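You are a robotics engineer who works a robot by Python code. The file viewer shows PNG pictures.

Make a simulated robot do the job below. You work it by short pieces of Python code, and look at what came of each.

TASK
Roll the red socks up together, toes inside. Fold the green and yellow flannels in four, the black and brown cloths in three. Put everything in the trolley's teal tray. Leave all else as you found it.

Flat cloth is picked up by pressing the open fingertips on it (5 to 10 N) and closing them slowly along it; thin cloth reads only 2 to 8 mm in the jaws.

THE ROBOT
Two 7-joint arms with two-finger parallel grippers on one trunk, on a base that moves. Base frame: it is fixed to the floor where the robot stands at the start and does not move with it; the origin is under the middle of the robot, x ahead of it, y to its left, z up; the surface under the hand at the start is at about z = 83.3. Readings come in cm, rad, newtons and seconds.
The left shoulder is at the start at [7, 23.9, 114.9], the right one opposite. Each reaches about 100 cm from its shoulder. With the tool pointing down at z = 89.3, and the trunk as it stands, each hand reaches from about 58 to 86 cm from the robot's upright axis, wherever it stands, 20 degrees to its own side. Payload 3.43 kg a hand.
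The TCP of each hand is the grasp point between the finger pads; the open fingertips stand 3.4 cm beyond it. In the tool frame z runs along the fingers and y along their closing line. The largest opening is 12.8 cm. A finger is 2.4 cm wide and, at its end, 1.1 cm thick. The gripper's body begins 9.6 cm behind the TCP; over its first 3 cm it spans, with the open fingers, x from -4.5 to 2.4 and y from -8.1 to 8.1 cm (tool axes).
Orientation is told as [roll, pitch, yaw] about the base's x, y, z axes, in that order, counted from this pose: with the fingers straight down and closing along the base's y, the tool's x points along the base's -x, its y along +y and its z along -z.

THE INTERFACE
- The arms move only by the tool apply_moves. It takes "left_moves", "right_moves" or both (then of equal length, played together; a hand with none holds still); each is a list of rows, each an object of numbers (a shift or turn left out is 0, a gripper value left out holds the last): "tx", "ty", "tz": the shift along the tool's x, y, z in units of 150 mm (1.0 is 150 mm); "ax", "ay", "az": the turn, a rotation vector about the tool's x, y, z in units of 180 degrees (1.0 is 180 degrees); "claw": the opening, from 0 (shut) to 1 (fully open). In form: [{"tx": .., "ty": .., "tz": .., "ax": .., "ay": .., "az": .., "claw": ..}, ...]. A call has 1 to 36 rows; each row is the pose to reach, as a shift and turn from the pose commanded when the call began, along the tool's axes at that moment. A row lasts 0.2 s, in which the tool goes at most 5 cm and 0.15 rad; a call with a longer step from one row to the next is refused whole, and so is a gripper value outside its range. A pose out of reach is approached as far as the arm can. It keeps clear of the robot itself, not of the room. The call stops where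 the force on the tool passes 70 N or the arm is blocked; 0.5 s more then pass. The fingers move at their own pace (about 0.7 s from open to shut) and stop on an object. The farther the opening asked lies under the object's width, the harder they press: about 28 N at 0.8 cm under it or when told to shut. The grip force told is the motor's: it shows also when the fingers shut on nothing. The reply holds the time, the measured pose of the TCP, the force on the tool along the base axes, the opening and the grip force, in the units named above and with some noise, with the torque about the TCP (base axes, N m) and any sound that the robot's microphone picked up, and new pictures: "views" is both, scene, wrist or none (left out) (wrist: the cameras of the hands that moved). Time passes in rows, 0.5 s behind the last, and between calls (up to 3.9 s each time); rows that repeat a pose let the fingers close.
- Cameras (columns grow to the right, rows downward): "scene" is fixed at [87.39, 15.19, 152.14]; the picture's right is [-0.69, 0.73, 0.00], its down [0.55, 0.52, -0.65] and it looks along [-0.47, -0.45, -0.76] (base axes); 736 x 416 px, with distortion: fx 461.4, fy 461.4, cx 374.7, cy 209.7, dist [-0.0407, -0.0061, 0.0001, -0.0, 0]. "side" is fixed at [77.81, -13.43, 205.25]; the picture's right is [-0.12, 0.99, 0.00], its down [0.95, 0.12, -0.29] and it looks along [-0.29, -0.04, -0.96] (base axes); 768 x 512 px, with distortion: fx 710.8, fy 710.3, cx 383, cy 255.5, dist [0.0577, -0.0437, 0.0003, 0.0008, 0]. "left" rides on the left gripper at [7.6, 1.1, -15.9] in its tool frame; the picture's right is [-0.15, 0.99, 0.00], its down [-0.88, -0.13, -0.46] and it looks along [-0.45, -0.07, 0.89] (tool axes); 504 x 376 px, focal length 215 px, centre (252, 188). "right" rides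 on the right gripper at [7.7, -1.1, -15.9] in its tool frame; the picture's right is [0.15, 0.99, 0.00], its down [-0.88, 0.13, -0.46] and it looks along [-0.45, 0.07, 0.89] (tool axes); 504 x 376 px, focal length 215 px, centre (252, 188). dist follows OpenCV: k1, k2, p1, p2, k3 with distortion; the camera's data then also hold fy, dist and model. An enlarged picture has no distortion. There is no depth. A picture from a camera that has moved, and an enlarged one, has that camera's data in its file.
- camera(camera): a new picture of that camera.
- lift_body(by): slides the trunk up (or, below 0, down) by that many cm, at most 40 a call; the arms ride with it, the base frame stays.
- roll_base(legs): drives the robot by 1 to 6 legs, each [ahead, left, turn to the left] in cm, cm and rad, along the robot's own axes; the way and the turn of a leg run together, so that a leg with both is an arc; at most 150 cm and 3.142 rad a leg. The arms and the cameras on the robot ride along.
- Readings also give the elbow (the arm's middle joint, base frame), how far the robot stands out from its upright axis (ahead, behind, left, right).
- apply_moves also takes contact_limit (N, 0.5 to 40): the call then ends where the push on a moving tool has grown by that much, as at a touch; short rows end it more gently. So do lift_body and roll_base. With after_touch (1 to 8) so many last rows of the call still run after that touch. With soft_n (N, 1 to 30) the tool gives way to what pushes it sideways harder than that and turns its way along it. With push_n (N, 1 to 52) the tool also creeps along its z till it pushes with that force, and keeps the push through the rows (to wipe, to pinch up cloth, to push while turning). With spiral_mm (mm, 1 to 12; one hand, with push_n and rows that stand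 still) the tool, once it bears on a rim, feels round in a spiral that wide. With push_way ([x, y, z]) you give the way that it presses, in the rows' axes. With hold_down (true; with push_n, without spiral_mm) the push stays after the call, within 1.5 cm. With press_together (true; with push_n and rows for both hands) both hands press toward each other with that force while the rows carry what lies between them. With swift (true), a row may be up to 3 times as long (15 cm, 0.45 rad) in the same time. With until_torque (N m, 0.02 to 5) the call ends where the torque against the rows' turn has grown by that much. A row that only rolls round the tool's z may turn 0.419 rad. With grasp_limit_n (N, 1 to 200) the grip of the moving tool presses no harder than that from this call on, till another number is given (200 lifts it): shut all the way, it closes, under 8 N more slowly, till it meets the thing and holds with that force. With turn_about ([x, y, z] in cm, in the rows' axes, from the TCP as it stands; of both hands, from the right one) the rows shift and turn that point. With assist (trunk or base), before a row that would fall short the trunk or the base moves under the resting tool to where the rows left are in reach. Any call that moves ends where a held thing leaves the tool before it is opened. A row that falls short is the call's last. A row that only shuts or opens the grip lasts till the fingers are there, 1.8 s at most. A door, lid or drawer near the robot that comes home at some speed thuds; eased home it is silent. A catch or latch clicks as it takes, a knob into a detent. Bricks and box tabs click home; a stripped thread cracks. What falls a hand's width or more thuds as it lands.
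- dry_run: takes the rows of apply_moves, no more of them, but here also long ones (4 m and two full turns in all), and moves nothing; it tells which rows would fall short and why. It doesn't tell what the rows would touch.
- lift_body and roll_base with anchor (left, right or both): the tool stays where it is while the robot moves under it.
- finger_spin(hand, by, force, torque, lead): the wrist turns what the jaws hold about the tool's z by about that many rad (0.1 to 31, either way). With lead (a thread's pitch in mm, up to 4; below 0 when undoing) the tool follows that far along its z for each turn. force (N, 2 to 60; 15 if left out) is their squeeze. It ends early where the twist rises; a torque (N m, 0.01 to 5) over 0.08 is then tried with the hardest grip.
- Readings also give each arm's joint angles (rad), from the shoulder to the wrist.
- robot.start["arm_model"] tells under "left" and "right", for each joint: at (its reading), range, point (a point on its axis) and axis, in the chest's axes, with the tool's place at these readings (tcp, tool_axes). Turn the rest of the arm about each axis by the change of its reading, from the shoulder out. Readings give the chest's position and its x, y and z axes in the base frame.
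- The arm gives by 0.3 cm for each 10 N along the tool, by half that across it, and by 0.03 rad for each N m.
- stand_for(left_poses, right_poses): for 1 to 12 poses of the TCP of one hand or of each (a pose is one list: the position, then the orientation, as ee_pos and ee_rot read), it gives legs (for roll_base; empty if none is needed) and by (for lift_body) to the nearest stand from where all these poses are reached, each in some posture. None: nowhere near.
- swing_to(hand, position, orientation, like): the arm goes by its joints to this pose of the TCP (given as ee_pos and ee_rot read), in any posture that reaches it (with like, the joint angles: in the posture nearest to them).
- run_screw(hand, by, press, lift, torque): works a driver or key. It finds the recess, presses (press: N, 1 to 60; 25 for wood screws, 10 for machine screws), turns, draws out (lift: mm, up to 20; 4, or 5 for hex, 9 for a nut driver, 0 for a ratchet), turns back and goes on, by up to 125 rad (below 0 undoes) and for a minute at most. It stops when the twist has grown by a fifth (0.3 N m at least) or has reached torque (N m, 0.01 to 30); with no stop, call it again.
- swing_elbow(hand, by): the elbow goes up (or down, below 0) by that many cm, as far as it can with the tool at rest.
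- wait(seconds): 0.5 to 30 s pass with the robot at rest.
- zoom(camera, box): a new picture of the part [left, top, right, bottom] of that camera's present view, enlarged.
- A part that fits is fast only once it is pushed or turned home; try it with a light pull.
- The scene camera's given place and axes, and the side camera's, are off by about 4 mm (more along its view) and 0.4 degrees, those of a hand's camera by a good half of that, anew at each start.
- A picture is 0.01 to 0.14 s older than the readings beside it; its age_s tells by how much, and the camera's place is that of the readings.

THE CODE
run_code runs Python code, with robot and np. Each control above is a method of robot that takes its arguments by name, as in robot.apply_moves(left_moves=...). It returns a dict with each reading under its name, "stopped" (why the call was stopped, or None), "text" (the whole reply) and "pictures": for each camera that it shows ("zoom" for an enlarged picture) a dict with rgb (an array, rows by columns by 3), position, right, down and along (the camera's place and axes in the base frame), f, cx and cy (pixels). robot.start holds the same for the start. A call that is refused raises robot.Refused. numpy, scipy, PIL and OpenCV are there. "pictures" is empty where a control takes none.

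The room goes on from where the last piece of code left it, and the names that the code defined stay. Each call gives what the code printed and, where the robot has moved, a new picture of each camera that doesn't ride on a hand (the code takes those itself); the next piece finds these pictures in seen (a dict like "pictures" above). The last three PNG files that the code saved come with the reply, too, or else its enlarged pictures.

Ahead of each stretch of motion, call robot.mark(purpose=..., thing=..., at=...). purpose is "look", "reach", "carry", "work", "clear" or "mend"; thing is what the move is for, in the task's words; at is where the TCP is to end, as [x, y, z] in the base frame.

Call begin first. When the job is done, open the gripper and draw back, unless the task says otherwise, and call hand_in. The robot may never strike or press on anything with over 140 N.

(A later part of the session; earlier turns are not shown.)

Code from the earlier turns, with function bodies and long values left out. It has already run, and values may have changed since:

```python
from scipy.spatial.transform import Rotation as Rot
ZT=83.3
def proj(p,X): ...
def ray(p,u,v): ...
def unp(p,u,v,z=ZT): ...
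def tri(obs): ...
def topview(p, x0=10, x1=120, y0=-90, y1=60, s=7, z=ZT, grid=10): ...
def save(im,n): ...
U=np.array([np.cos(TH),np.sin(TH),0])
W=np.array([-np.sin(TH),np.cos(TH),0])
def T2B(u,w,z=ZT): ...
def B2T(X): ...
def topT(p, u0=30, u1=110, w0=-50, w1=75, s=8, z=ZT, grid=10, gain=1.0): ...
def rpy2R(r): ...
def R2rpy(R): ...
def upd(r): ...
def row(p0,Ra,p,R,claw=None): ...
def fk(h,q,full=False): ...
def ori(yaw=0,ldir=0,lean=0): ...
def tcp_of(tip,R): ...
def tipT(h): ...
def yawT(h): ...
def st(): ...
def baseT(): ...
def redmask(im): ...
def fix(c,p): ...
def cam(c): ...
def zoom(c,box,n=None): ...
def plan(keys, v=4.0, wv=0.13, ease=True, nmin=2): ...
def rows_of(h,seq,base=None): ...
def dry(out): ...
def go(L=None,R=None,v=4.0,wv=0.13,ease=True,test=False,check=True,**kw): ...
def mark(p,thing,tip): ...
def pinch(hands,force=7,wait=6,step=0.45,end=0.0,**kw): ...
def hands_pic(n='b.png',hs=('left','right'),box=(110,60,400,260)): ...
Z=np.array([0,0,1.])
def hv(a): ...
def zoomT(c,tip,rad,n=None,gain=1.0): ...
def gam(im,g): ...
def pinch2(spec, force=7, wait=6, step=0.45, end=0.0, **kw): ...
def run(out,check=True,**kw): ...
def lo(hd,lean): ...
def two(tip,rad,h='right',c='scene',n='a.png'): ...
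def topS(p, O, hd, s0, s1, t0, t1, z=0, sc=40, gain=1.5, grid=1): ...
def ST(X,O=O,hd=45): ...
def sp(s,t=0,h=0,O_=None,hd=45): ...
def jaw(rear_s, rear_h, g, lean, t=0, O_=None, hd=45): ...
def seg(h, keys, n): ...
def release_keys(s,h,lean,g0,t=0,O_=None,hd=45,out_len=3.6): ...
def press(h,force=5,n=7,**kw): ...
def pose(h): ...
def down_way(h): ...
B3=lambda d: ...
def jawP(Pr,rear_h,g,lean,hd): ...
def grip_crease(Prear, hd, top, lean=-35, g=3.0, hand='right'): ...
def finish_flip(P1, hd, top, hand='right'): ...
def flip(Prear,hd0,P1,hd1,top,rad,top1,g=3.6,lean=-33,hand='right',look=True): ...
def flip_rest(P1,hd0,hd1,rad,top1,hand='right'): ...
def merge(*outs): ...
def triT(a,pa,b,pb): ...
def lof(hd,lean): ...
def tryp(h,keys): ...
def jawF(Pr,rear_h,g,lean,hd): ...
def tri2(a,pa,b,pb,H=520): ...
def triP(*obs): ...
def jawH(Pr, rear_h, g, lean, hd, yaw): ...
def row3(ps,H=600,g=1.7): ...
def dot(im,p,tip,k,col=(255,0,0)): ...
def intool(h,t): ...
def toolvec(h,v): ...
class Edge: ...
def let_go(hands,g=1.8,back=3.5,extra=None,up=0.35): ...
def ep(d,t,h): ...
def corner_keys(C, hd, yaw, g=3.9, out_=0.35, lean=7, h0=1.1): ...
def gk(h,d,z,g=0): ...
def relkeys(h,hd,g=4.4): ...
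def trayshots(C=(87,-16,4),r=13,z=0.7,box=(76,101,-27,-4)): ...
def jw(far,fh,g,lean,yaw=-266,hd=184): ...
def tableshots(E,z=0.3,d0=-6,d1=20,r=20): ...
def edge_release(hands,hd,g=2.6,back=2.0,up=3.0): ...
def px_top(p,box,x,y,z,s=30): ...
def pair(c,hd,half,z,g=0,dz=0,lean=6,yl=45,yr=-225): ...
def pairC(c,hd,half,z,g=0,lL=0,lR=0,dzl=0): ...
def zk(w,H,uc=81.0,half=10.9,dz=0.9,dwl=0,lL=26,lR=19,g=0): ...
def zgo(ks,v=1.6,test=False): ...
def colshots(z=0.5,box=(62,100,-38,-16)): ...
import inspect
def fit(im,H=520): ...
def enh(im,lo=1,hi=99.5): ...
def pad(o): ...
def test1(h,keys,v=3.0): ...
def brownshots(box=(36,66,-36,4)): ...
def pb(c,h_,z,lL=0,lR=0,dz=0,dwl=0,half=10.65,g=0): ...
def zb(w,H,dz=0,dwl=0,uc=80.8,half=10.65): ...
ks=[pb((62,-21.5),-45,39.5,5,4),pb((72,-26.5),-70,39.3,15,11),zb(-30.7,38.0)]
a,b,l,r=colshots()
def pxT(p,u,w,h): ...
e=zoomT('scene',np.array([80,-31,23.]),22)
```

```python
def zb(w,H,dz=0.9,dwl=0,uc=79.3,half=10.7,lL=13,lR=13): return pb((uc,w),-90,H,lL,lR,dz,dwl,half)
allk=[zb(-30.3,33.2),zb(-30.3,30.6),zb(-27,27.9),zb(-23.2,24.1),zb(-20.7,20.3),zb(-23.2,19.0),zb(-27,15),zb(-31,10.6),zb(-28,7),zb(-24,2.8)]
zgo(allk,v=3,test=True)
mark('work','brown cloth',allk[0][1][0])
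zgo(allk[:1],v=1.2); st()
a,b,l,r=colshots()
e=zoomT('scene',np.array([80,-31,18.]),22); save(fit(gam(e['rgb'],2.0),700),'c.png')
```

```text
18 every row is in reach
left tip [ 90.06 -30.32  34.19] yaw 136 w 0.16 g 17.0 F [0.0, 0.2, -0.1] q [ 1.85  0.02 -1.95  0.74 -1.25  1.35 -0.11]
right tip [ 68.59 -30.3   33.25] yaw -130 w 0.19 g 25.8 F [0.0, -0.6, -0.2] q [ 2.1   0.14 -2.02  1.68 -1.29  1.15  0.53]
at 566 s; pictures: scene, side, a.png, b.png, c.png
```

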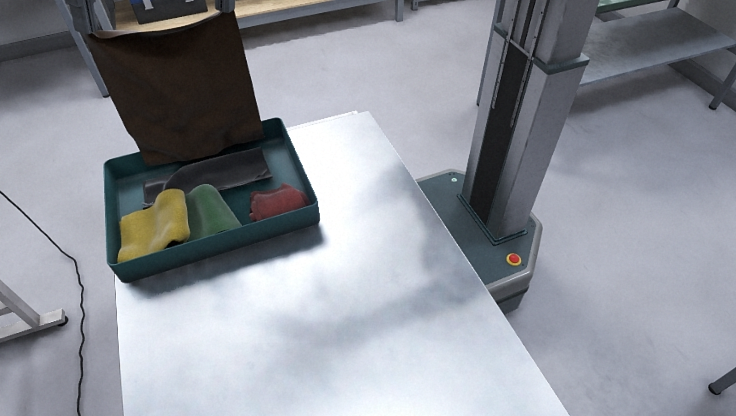

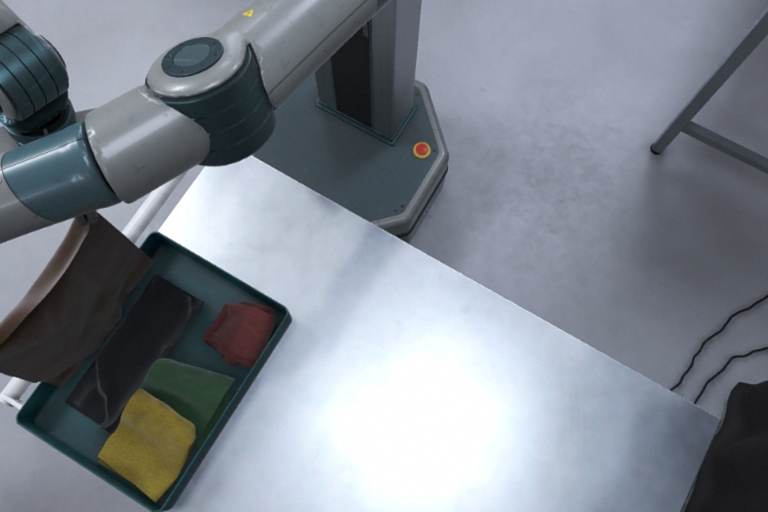

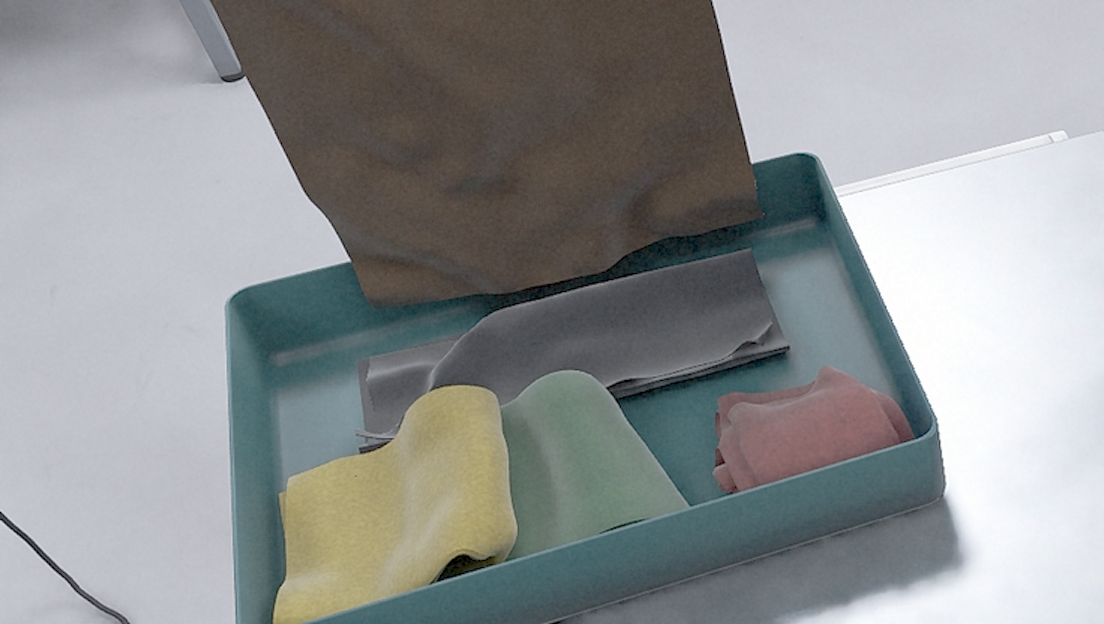

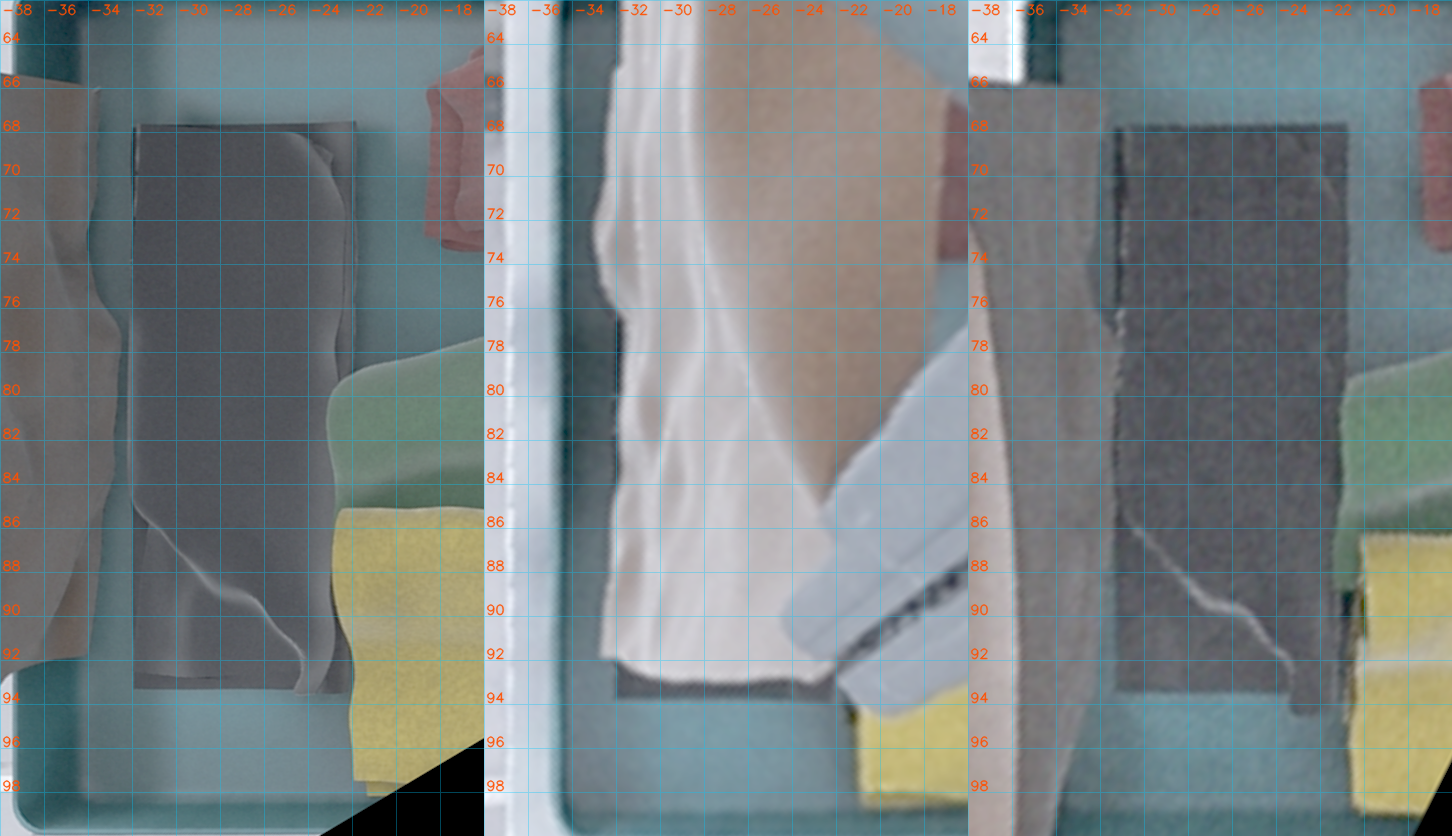

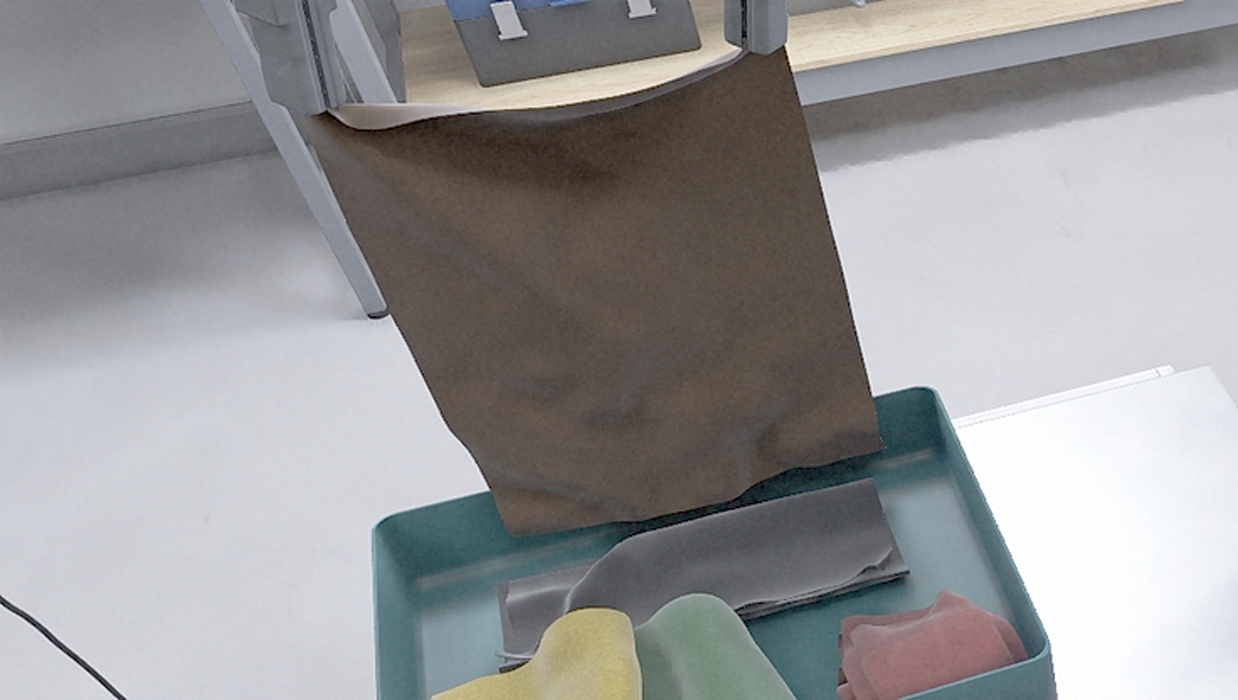

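```python
ks=[zb(-29.9,30.9),zb(-26.9,28.0),zb(-23.3,24.2),zb(-20.8,20.8)]
mark('work','brown cloth',ks[-1][1][0])
zgo(ks,v=1.4); st()
a,b,l,r=colshots()
```

```text
left tip [ 90.08 -20.64  21.71] yaw 136 w 0.16 g 17.5 F [-0.2, 0.1, -0.3] q [ 1.73  0.23 -2.01  0.96 -1.36  1.16 -0.08]
right tip [ 68.61 -20.74  20.72] yaw -130 w 0.19 g 25.4 F [0.1, -0.6, 0.0] q [ 1.9  -0.11 -2.09  1.49 -1.41  1.05  0.65]
at 569 s; pictures: scene, side, a.png, b.png
```

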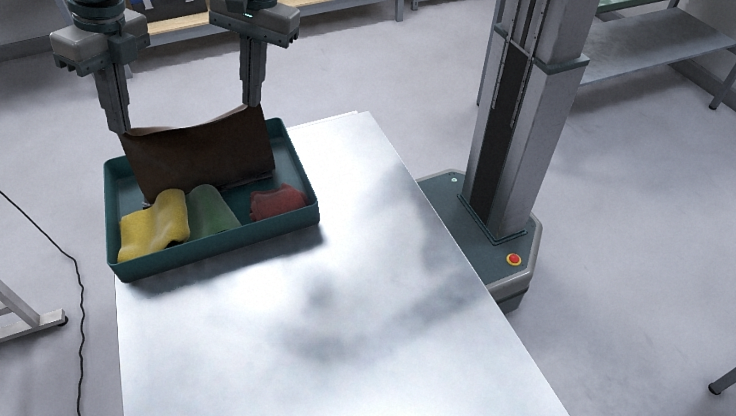

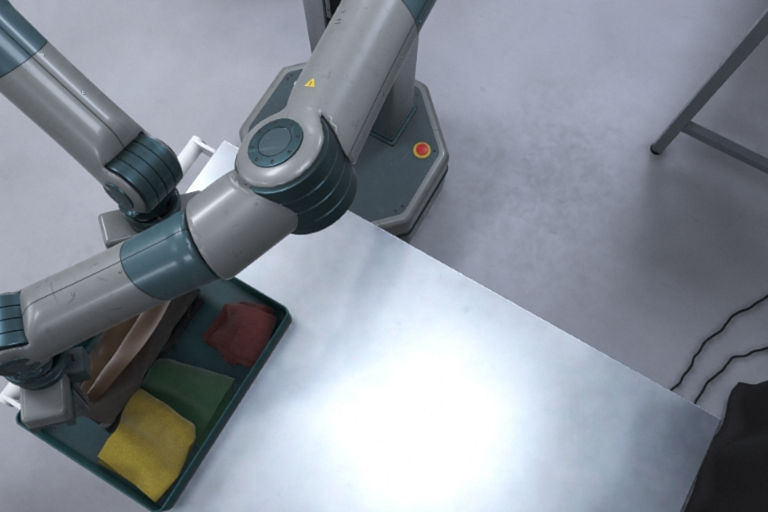

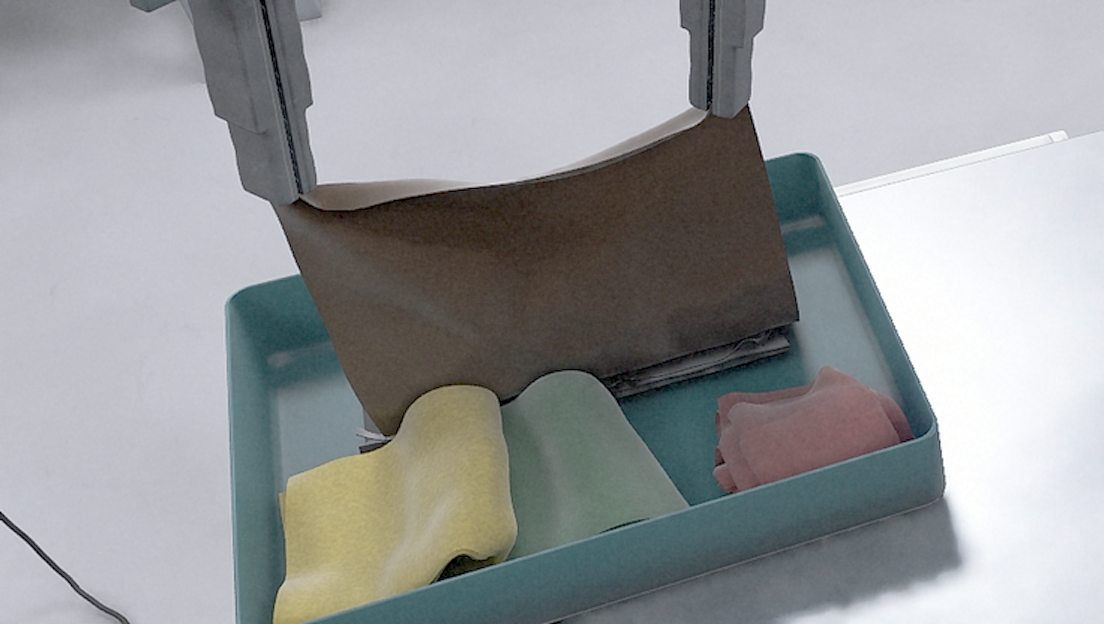

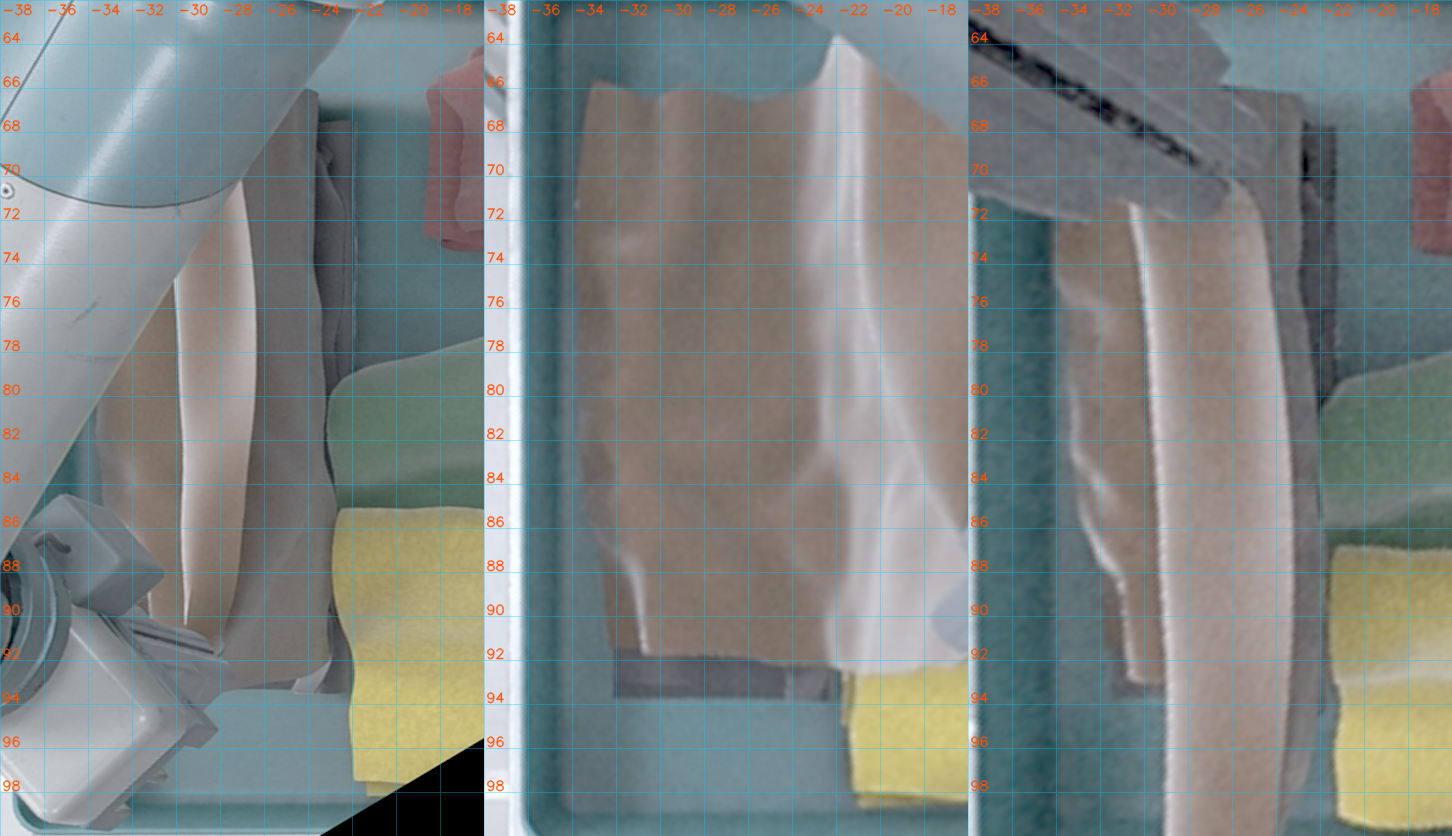

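```python
q=pxT(b,66.2,-23.6,0.5); q2=pxT(r,66.4,-22.8,0.5); print(triP((a,798,320,1.5),(b,q[0],q[1],1),(r,q2[0],q2[1],1)))
e=zoomT('left',np.array([79,-28,1.5]),13); f=zoomT('right',np.array([85,-31,1.5]),9)
save(np.hstack([fit(gam(e['rgb'],1.5),680),fit(gam(f['rgb'],1.5),680)]),'a.png')
```

```text
(array([ 66.36, -22.6 ,   2.44]), array([0.14, 0.29, 0.26]))
at 569 s; pictures: a.png
```

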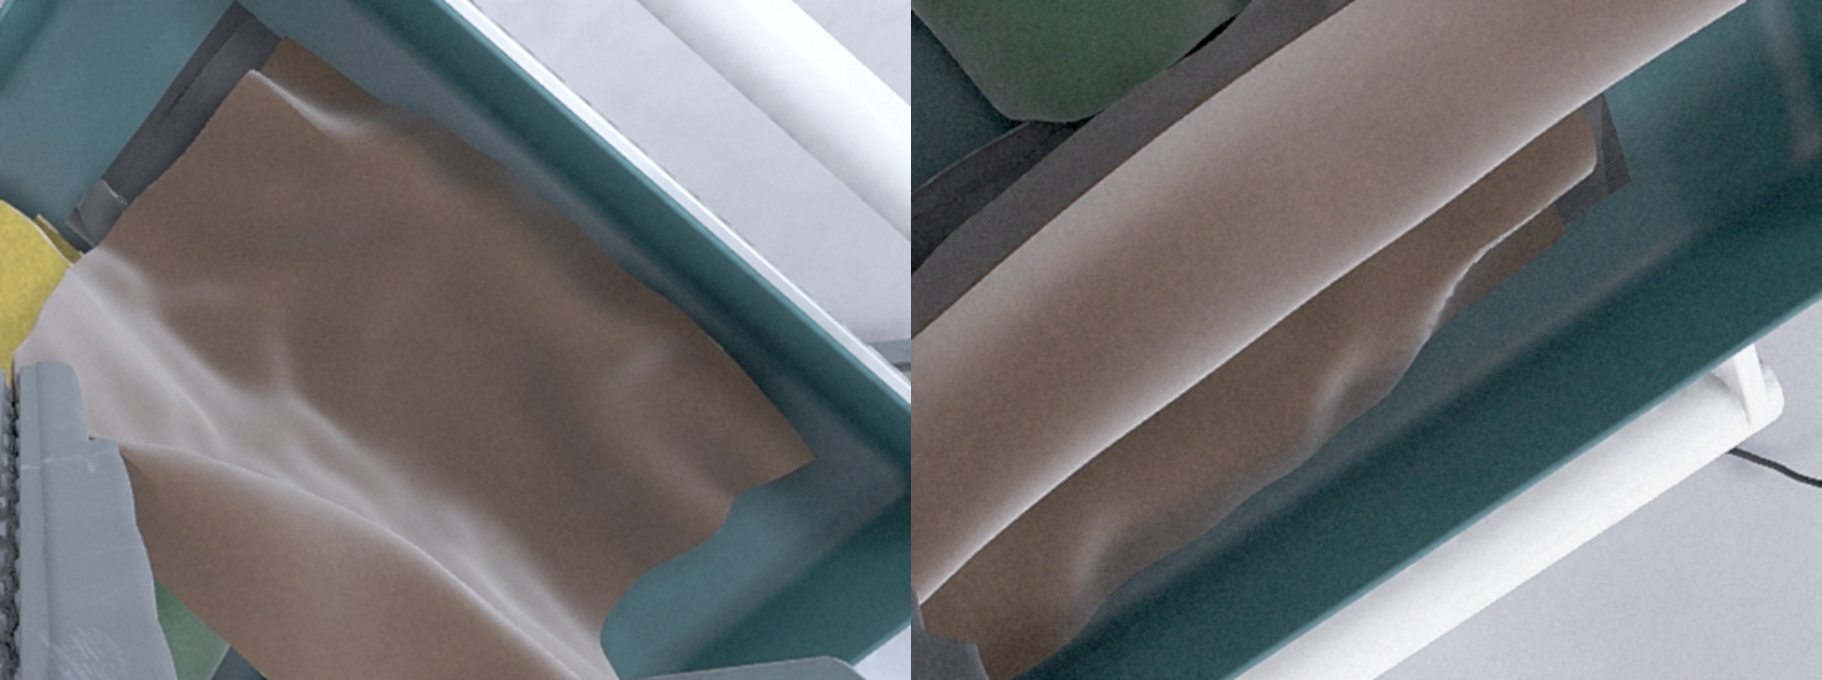

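```python
ks=[zb(-23.5,19.4),zb(-27.4,15.3),zb(-31.3,11.0)]
mark('work','brown cloth',ks[-1][1][0])
zgo(ks,v=1.5); st()
a,b,l,r=colshots(z=1.8)
```

```text
left tip [ 90.03 -31.4   11.83] yaw 135 w 0.16 g 16.5 F [-0.2, 0.1, 0.0] q [ 1.55 -0.02 -2.02  0.72 -1.41  1.08 -0.05]
right tip [ 68.52 -31.42  11.03] yaw -130 w 0.19 g 25.3 F [0.1, -0.4, 0.0] q [ 1.78  0.08 -2.22  1.67 -1.67  0.93  0.76]
at 573 s; pictures: scene, side, a.png, b.png
```

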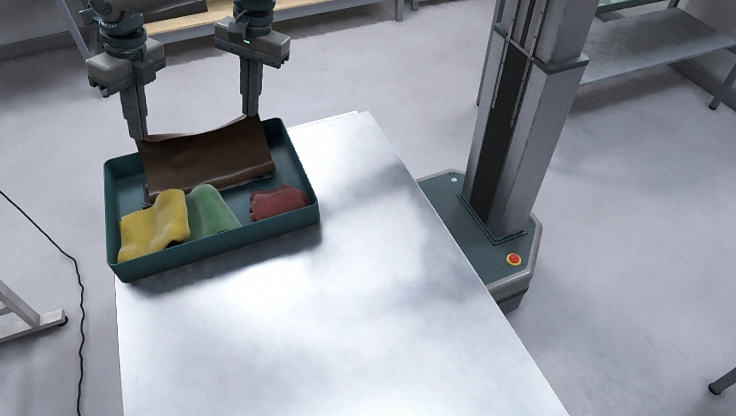

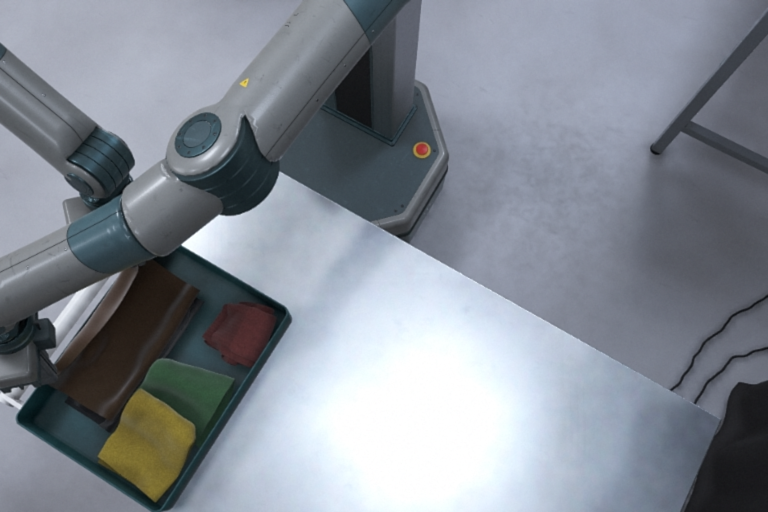

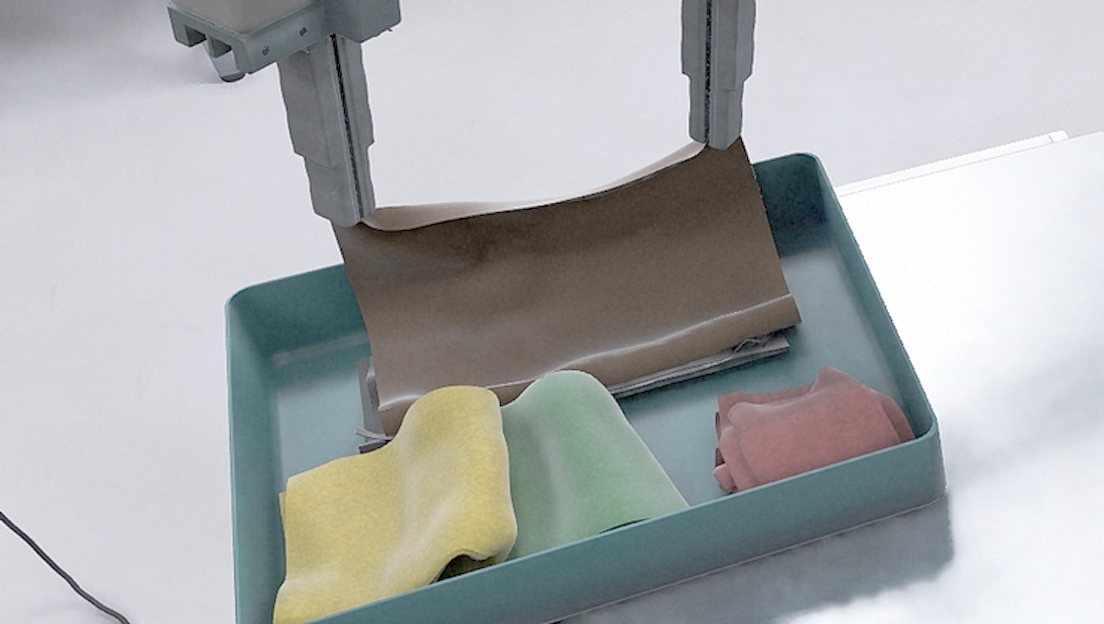

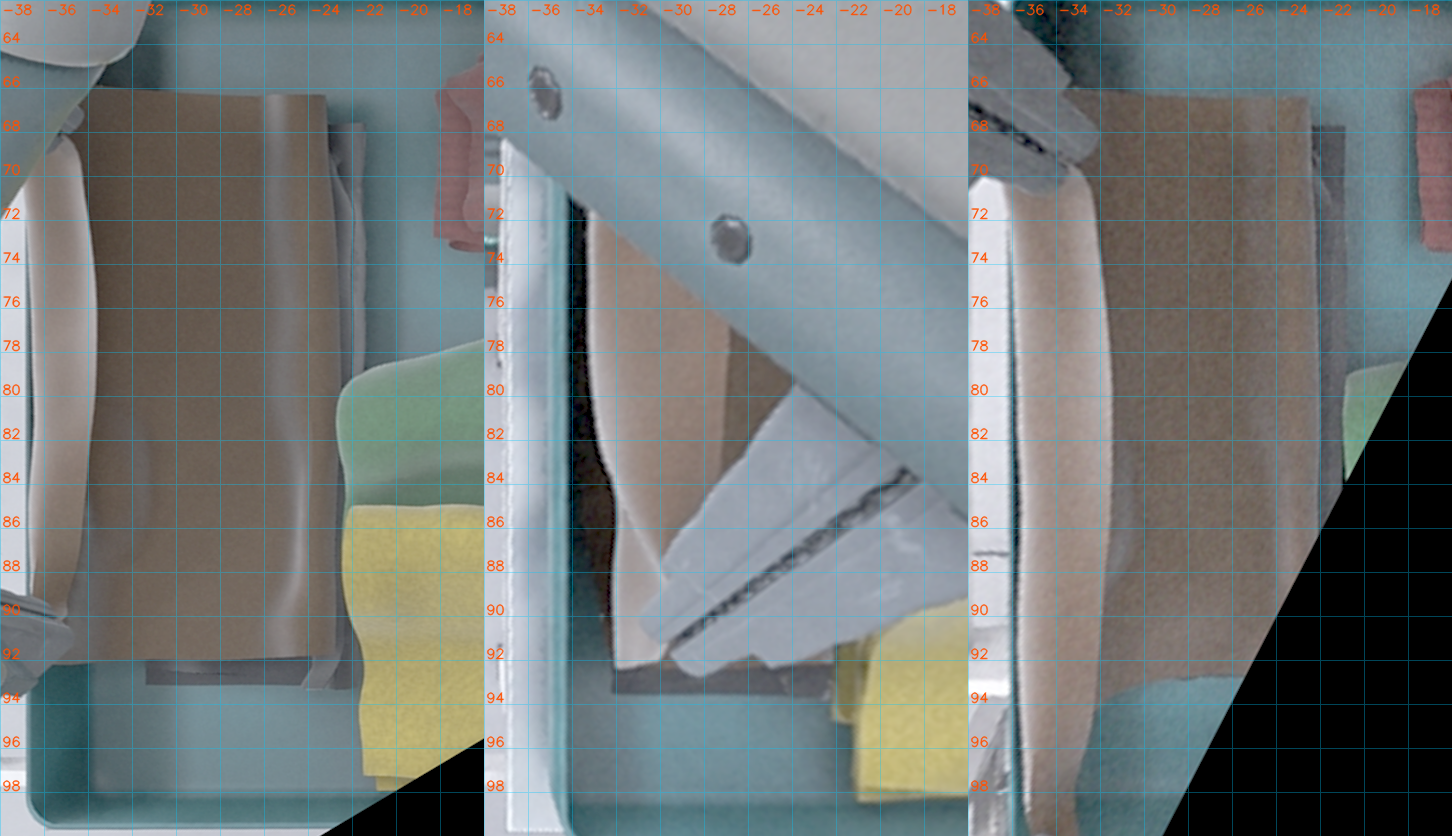

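```python
ks=[zb(-30.3,10.0),zb(-28.2,8.8,dz=0.7,dwl=0.2),zb(-26.0,6.7,dz=0.5,dwl=0.4),zb(-24.4,3.9,dz=0.2,dwl=0.5)]
mark('work','brown cloth',ks[-1][1][0])
zgo(ks,v=1.2); st()
a,b,l,r=colshots(z=2.3)
```

```text
left tip [ 89.94 -23.85   4.11] yaw 136 w 0.16 g 17.0 F [0.3, 0.2, 0.3] q [ 1.46  0.09 -2.08  0.73 -1.4   0.96 -0.11]
right tip [ 68.55 -24.39   3.92] yaw -130 w 0.19 g 25.2 F [0.1, -0.5, 0.2] q [ 1.61 -0.08 -2.21  1.44 -1.71  0.94  0.75]
at 576 s; pictures: scene, side, a.png, b.png
```

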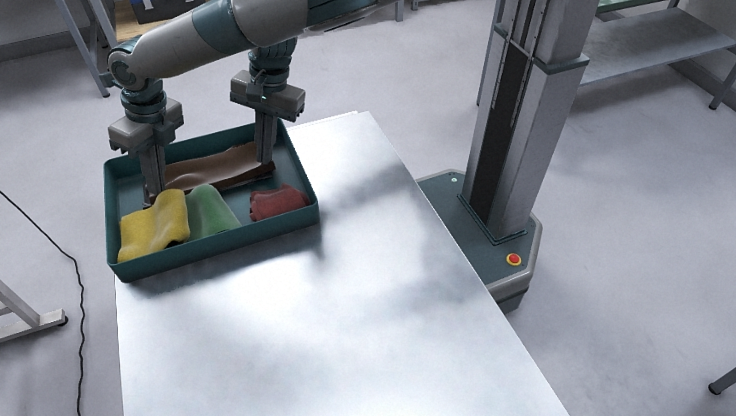

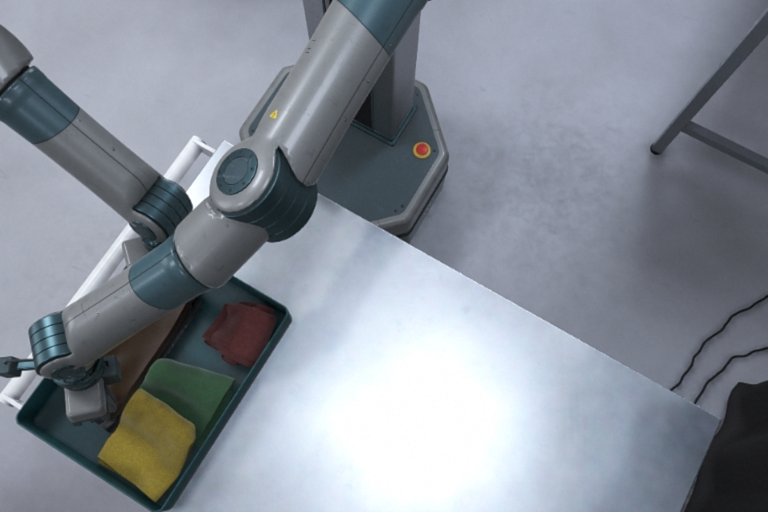

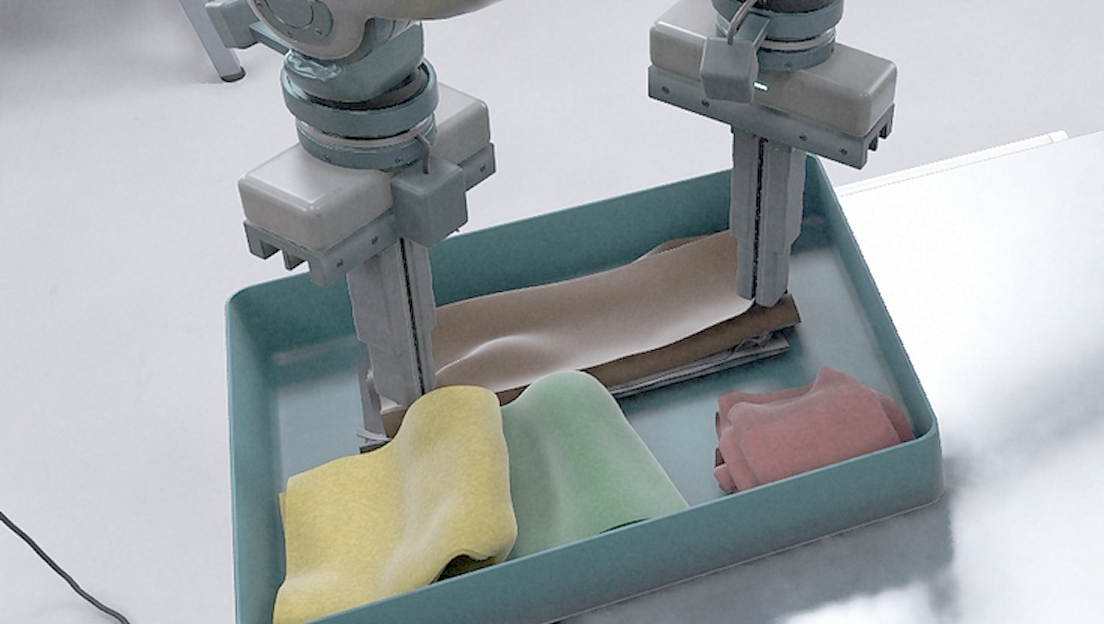

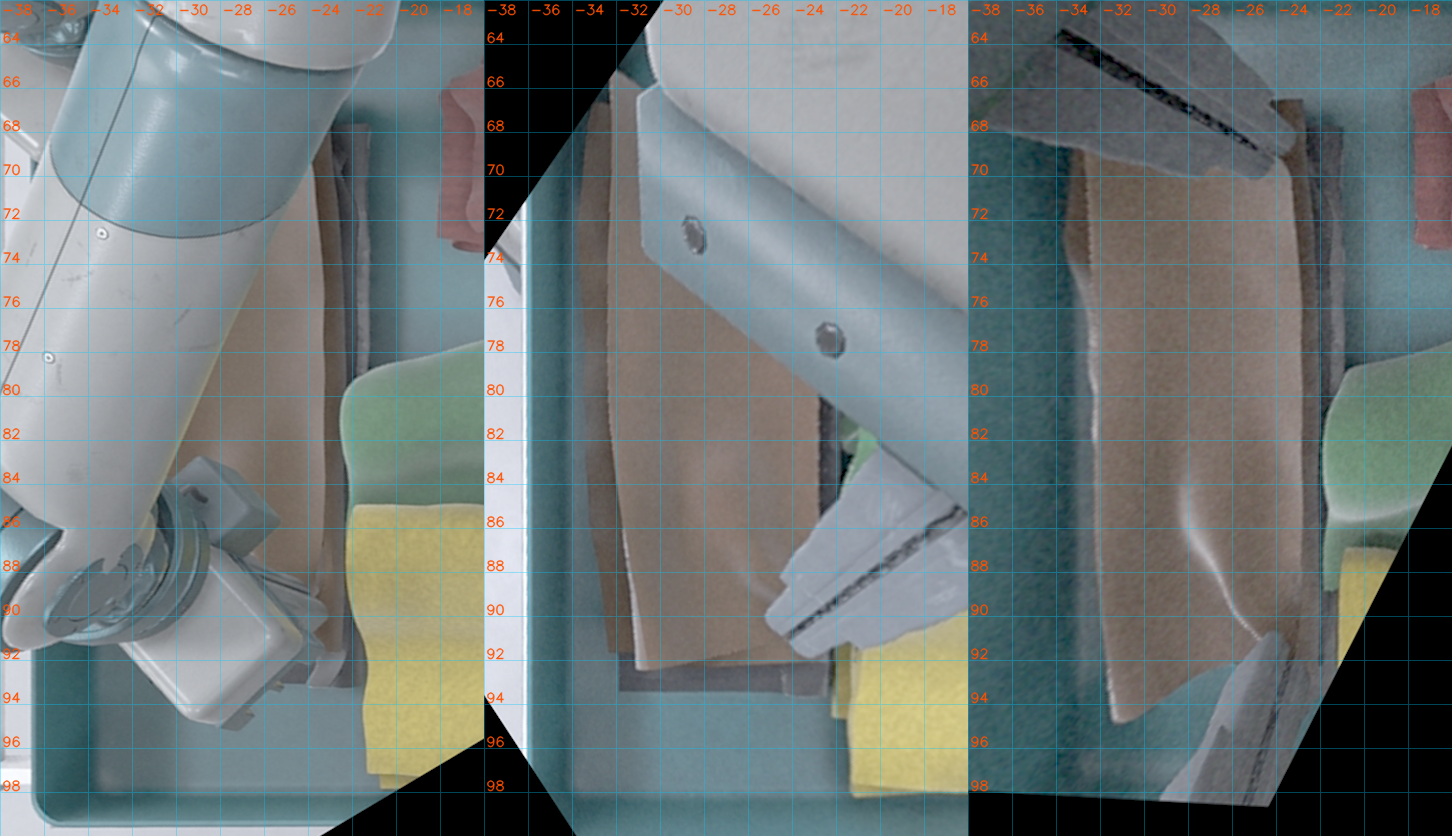

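```python
tl=tipT('left'); tr=tipT('right'); Rl=pose('left')[1]; Rr=pose('right')[1]
l1=tl+np.array([0.85,0.35,-0.1]); l2=l1+np.array([2.5,0.4,-0.1]); l3=l2+np.array([0.3,0,3.2]); l4=l3+np.array([-2.5,0.5,9])
r1=tr+np.array([-0.95,0.75,-0.1]); r2=r1+np.array([-1.3,1.2,0]); r3=r2+np.array([0,0.2,3.2]); r4=r3+np.array([-2.0,-1.5,9])
oL=seg('left',[(tl,Rl,0),(l1,Rl,2.4),(l2,Rl,2.4),(l3,Rl,2.6),(l4,Rl,4)],[4,3,2,3])
oR=seg('right',[(tr,Rr,0),(r1,Rr,2.6),(r2,Rr,2.6),(r3,Rr,2.6),(r4,Rr,4)],[4,3,2,3])
mark('clear','brown cloth',r4)
run({'left':oL,'right':oR}); st()
a,b,l,r=colshots(z=2.3)
```

```text
Traceback (most recent call last):
  File "code205", line 7, in <module>
    run({'left':oL,'right':oR}); st()
    ~~~^^^^^^^^^^^^^^^^^^^^^^^^
  File "code16", line 5, in run
    if 'fall short' in t: raise RuntimeError('DRY: '+t)
                          ^^^^^^^^^^^^^^^^^^^^^^^^^^^^^
RuntimeError: DRY: left hand would fall short: row 7, 8, 9 (row 7: the arm is stretched; short by 0.8 cm and 0.0 rad; another posture of the arm reaches the last pose; with assist the robot looks for a place from which the rows are in reach)
right hand would fall short: row 9 (row 9: the arm would meet the other arm; short by 1.6 cm and 0.0 rad; the last pose is in reach with the trunk moved by 5.0 cm; with assist the robot looks for a place from which the rows are in reach)
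at 576 s; pictures: scene, side
```

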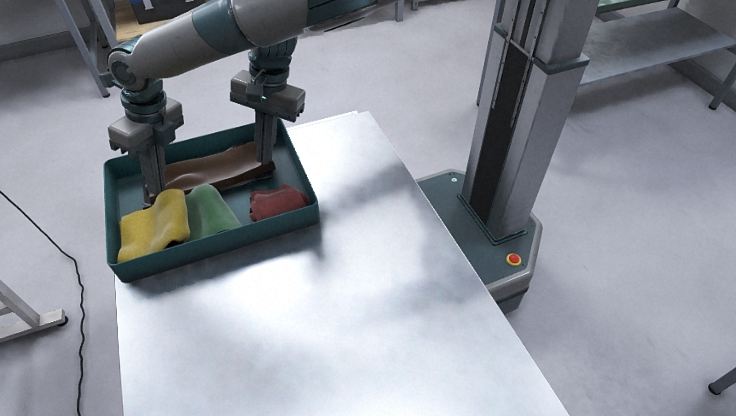

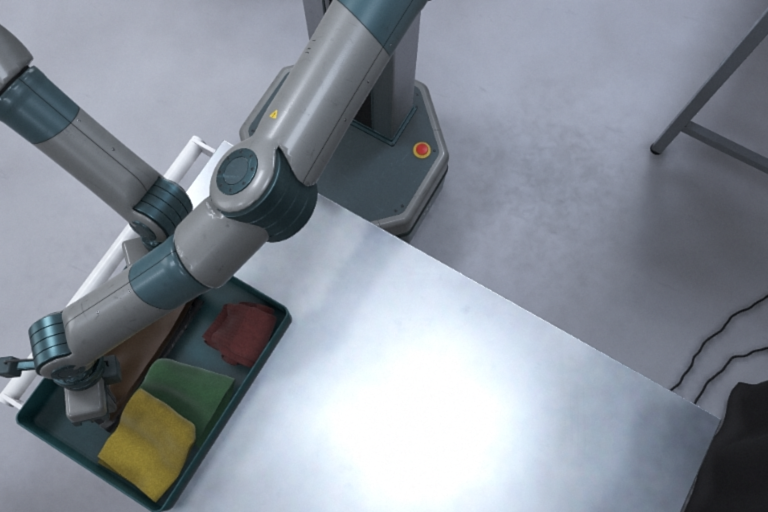

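```python
Rl1=ori(135,180,15); Rl2=ori(135,180,20)
def tilt(R,hd_,deg): return Rot.from_rotvec(np.cross([0,0,1],np.cos(np.radians(hd_))*U+np.sin(np.radians(hd_))*W)*np.radians(deg)).as_matrix()@R
Rr1=tilt(Rr,-90,2); Rr2=tilt(Rr,-90,5)
l2=l1+np.array([2.5,0.4,0.05]); l3=l2+np.array([0.0,0,3.2]); l4=l3+np.array([-2.5,1.5,9])
r3=r2+np.array([0,0,3.2]); r4=r3+np.array([-2.5,-2.5,9])
oL=seg('left',[(tl,Rl,0),(l1,Rl1,2.4),(l2,Rl2,2.4),(l3,Rl2,2.6),(l4,Rl2,4)],[4,3,2,3])
oR=seg('right',[(tr,Rr,0),(r1,Rr1,2.6),(r2,Rr2,2.6),(r3,Rr2,2.6),(r4,Rr2,4)],[4,3,2,3])
mark('clear','brown cloth',r4)
run({'left':oL,'right':oR}); st()
a,b,l,r=colshots(z=2.3)
```

```text
left tip [ 90.78 -21.61  16.27] yaw 137 w 3.97 g 0.0 F [-0.4, -0.2, -0.7] q [ 1.7   0.23 -2.11  1.08 -1.5   0.95  0.1 ]
right tip [ 63.82 -24.88  15.96] yaw -130 w 4.05 g 0.0 F [-0.1, -0.3, 0.2] q [ 1.83  0.04 -2.09  1.78 -1.68  0.98  0.9 ]
at 579 s; pictures: scene, side, a.png, b.png
```

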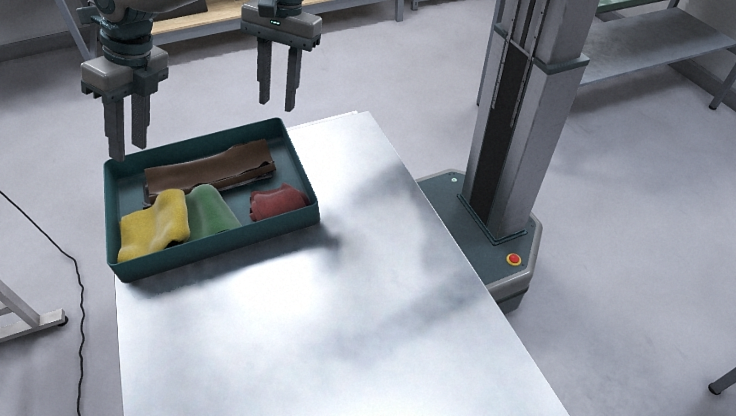

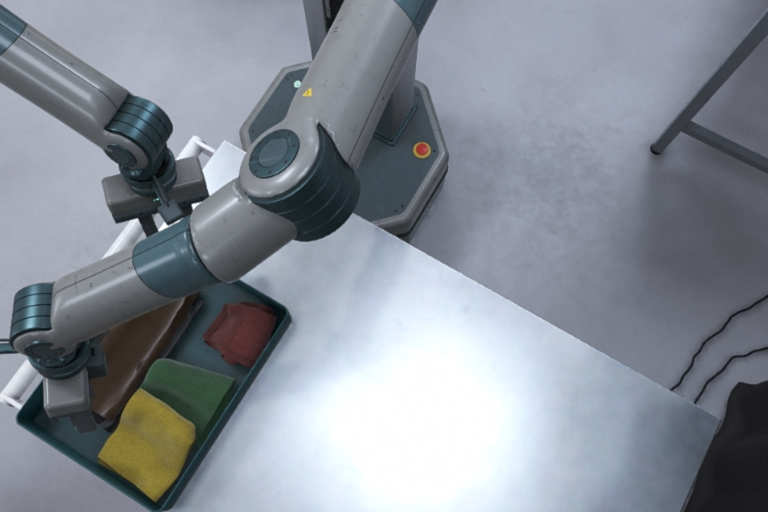

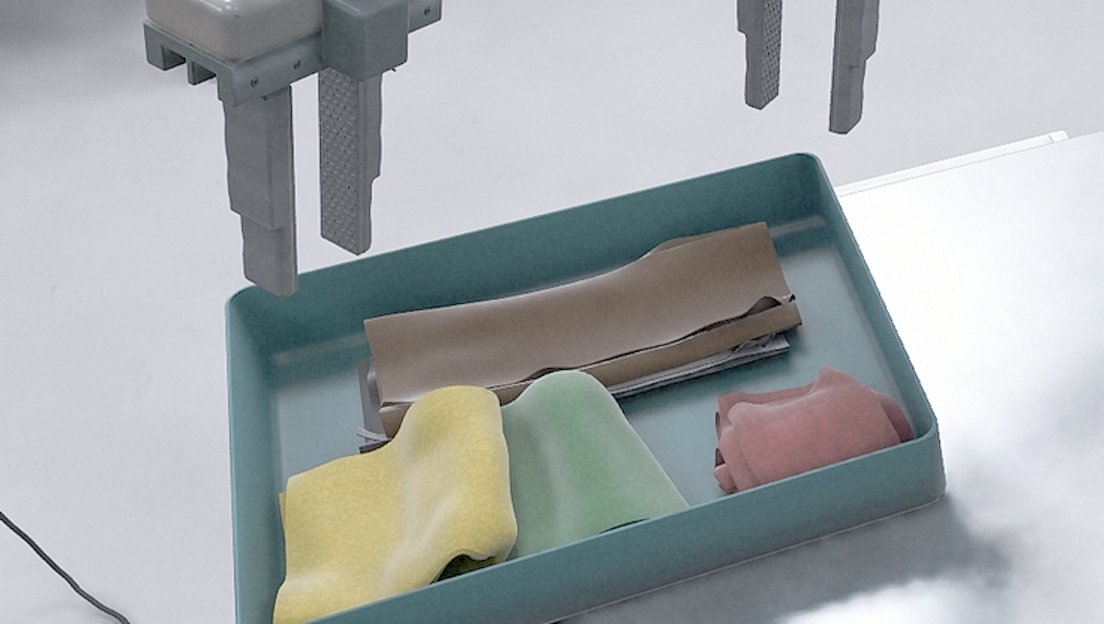

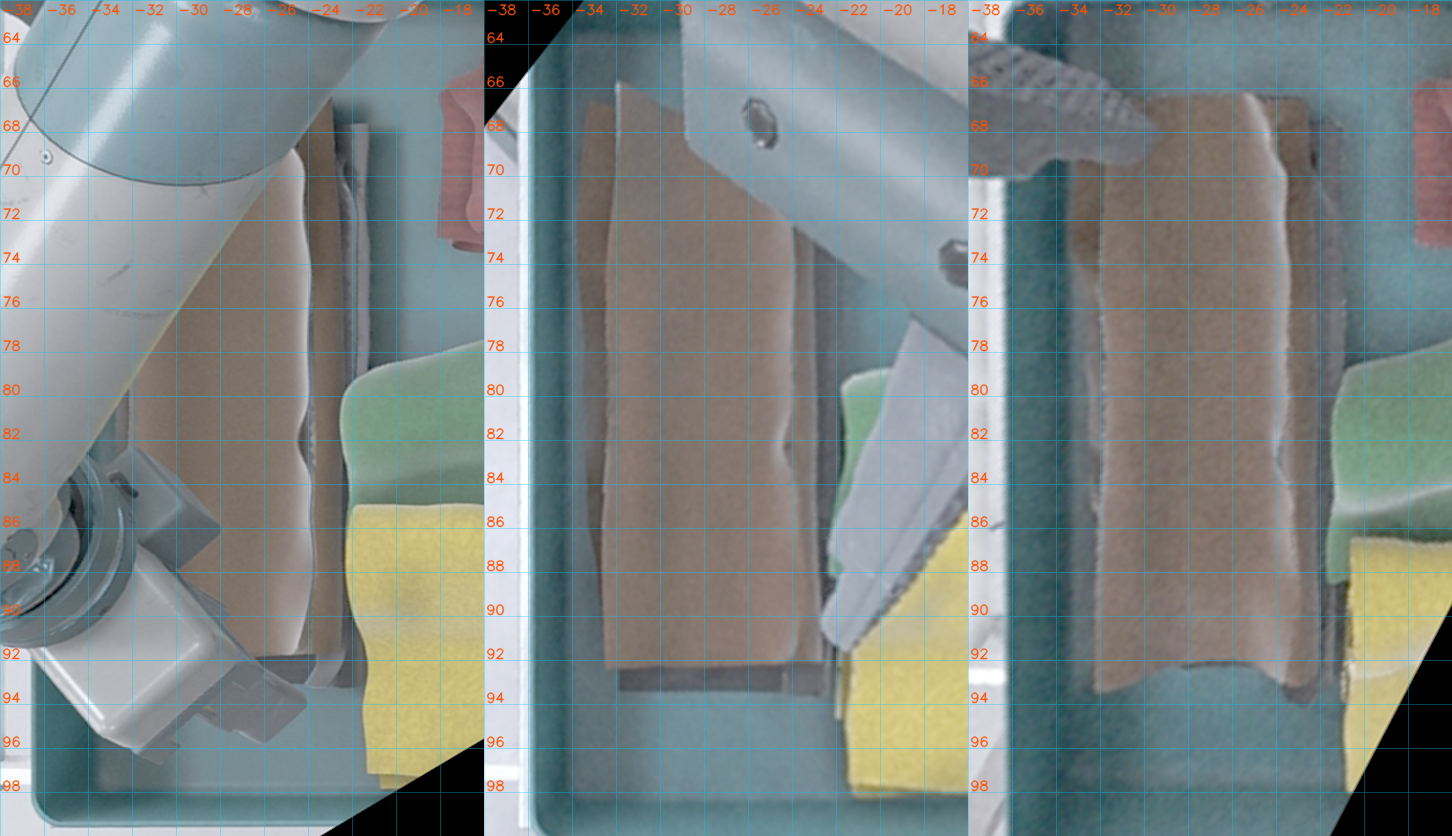

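```python
kl=[(np.array([60,8,26.]),ori(135,180,5),9)]; kr=[(np.array([50,-44,26.]),ori(-125,180,5),9)]
mark('clear','teal tray',kl[0][0])
go(L=kl,R=kr,test=True)
go(L=kl,R=kr); st()
s_=zoomT('side',np.array([80,-21,2.]),20); b=zoomT('scene',np.array([80,-21,2.]),21)
save(topT(s_,60,101,-38,-5,s=24,z=ZT+2,grid=2,gain=1.8),'a.png'); save(fit(gam(b['rgb'],1.7),760),'b.png')
```

```text
13 every row is in reach
left tip [60.19  8.07 26.06] yaw 135 w 8.86 g 0.1 F [0.1, 0.3, 0.3] q [ 2.07  1.16 -2.12  1.98 -1.49  1.35 -0.03]
right tip [ 49.99 -43.97  25.88] yaw -125 w 9.1 g 0.0 F [0.2, 0.0, 0.0] q [ 2.1   0.46 -2.08  2.35 -1.49  1.08  0.83]
at 583 s; pictures: scene, side, a.png, b.png
```

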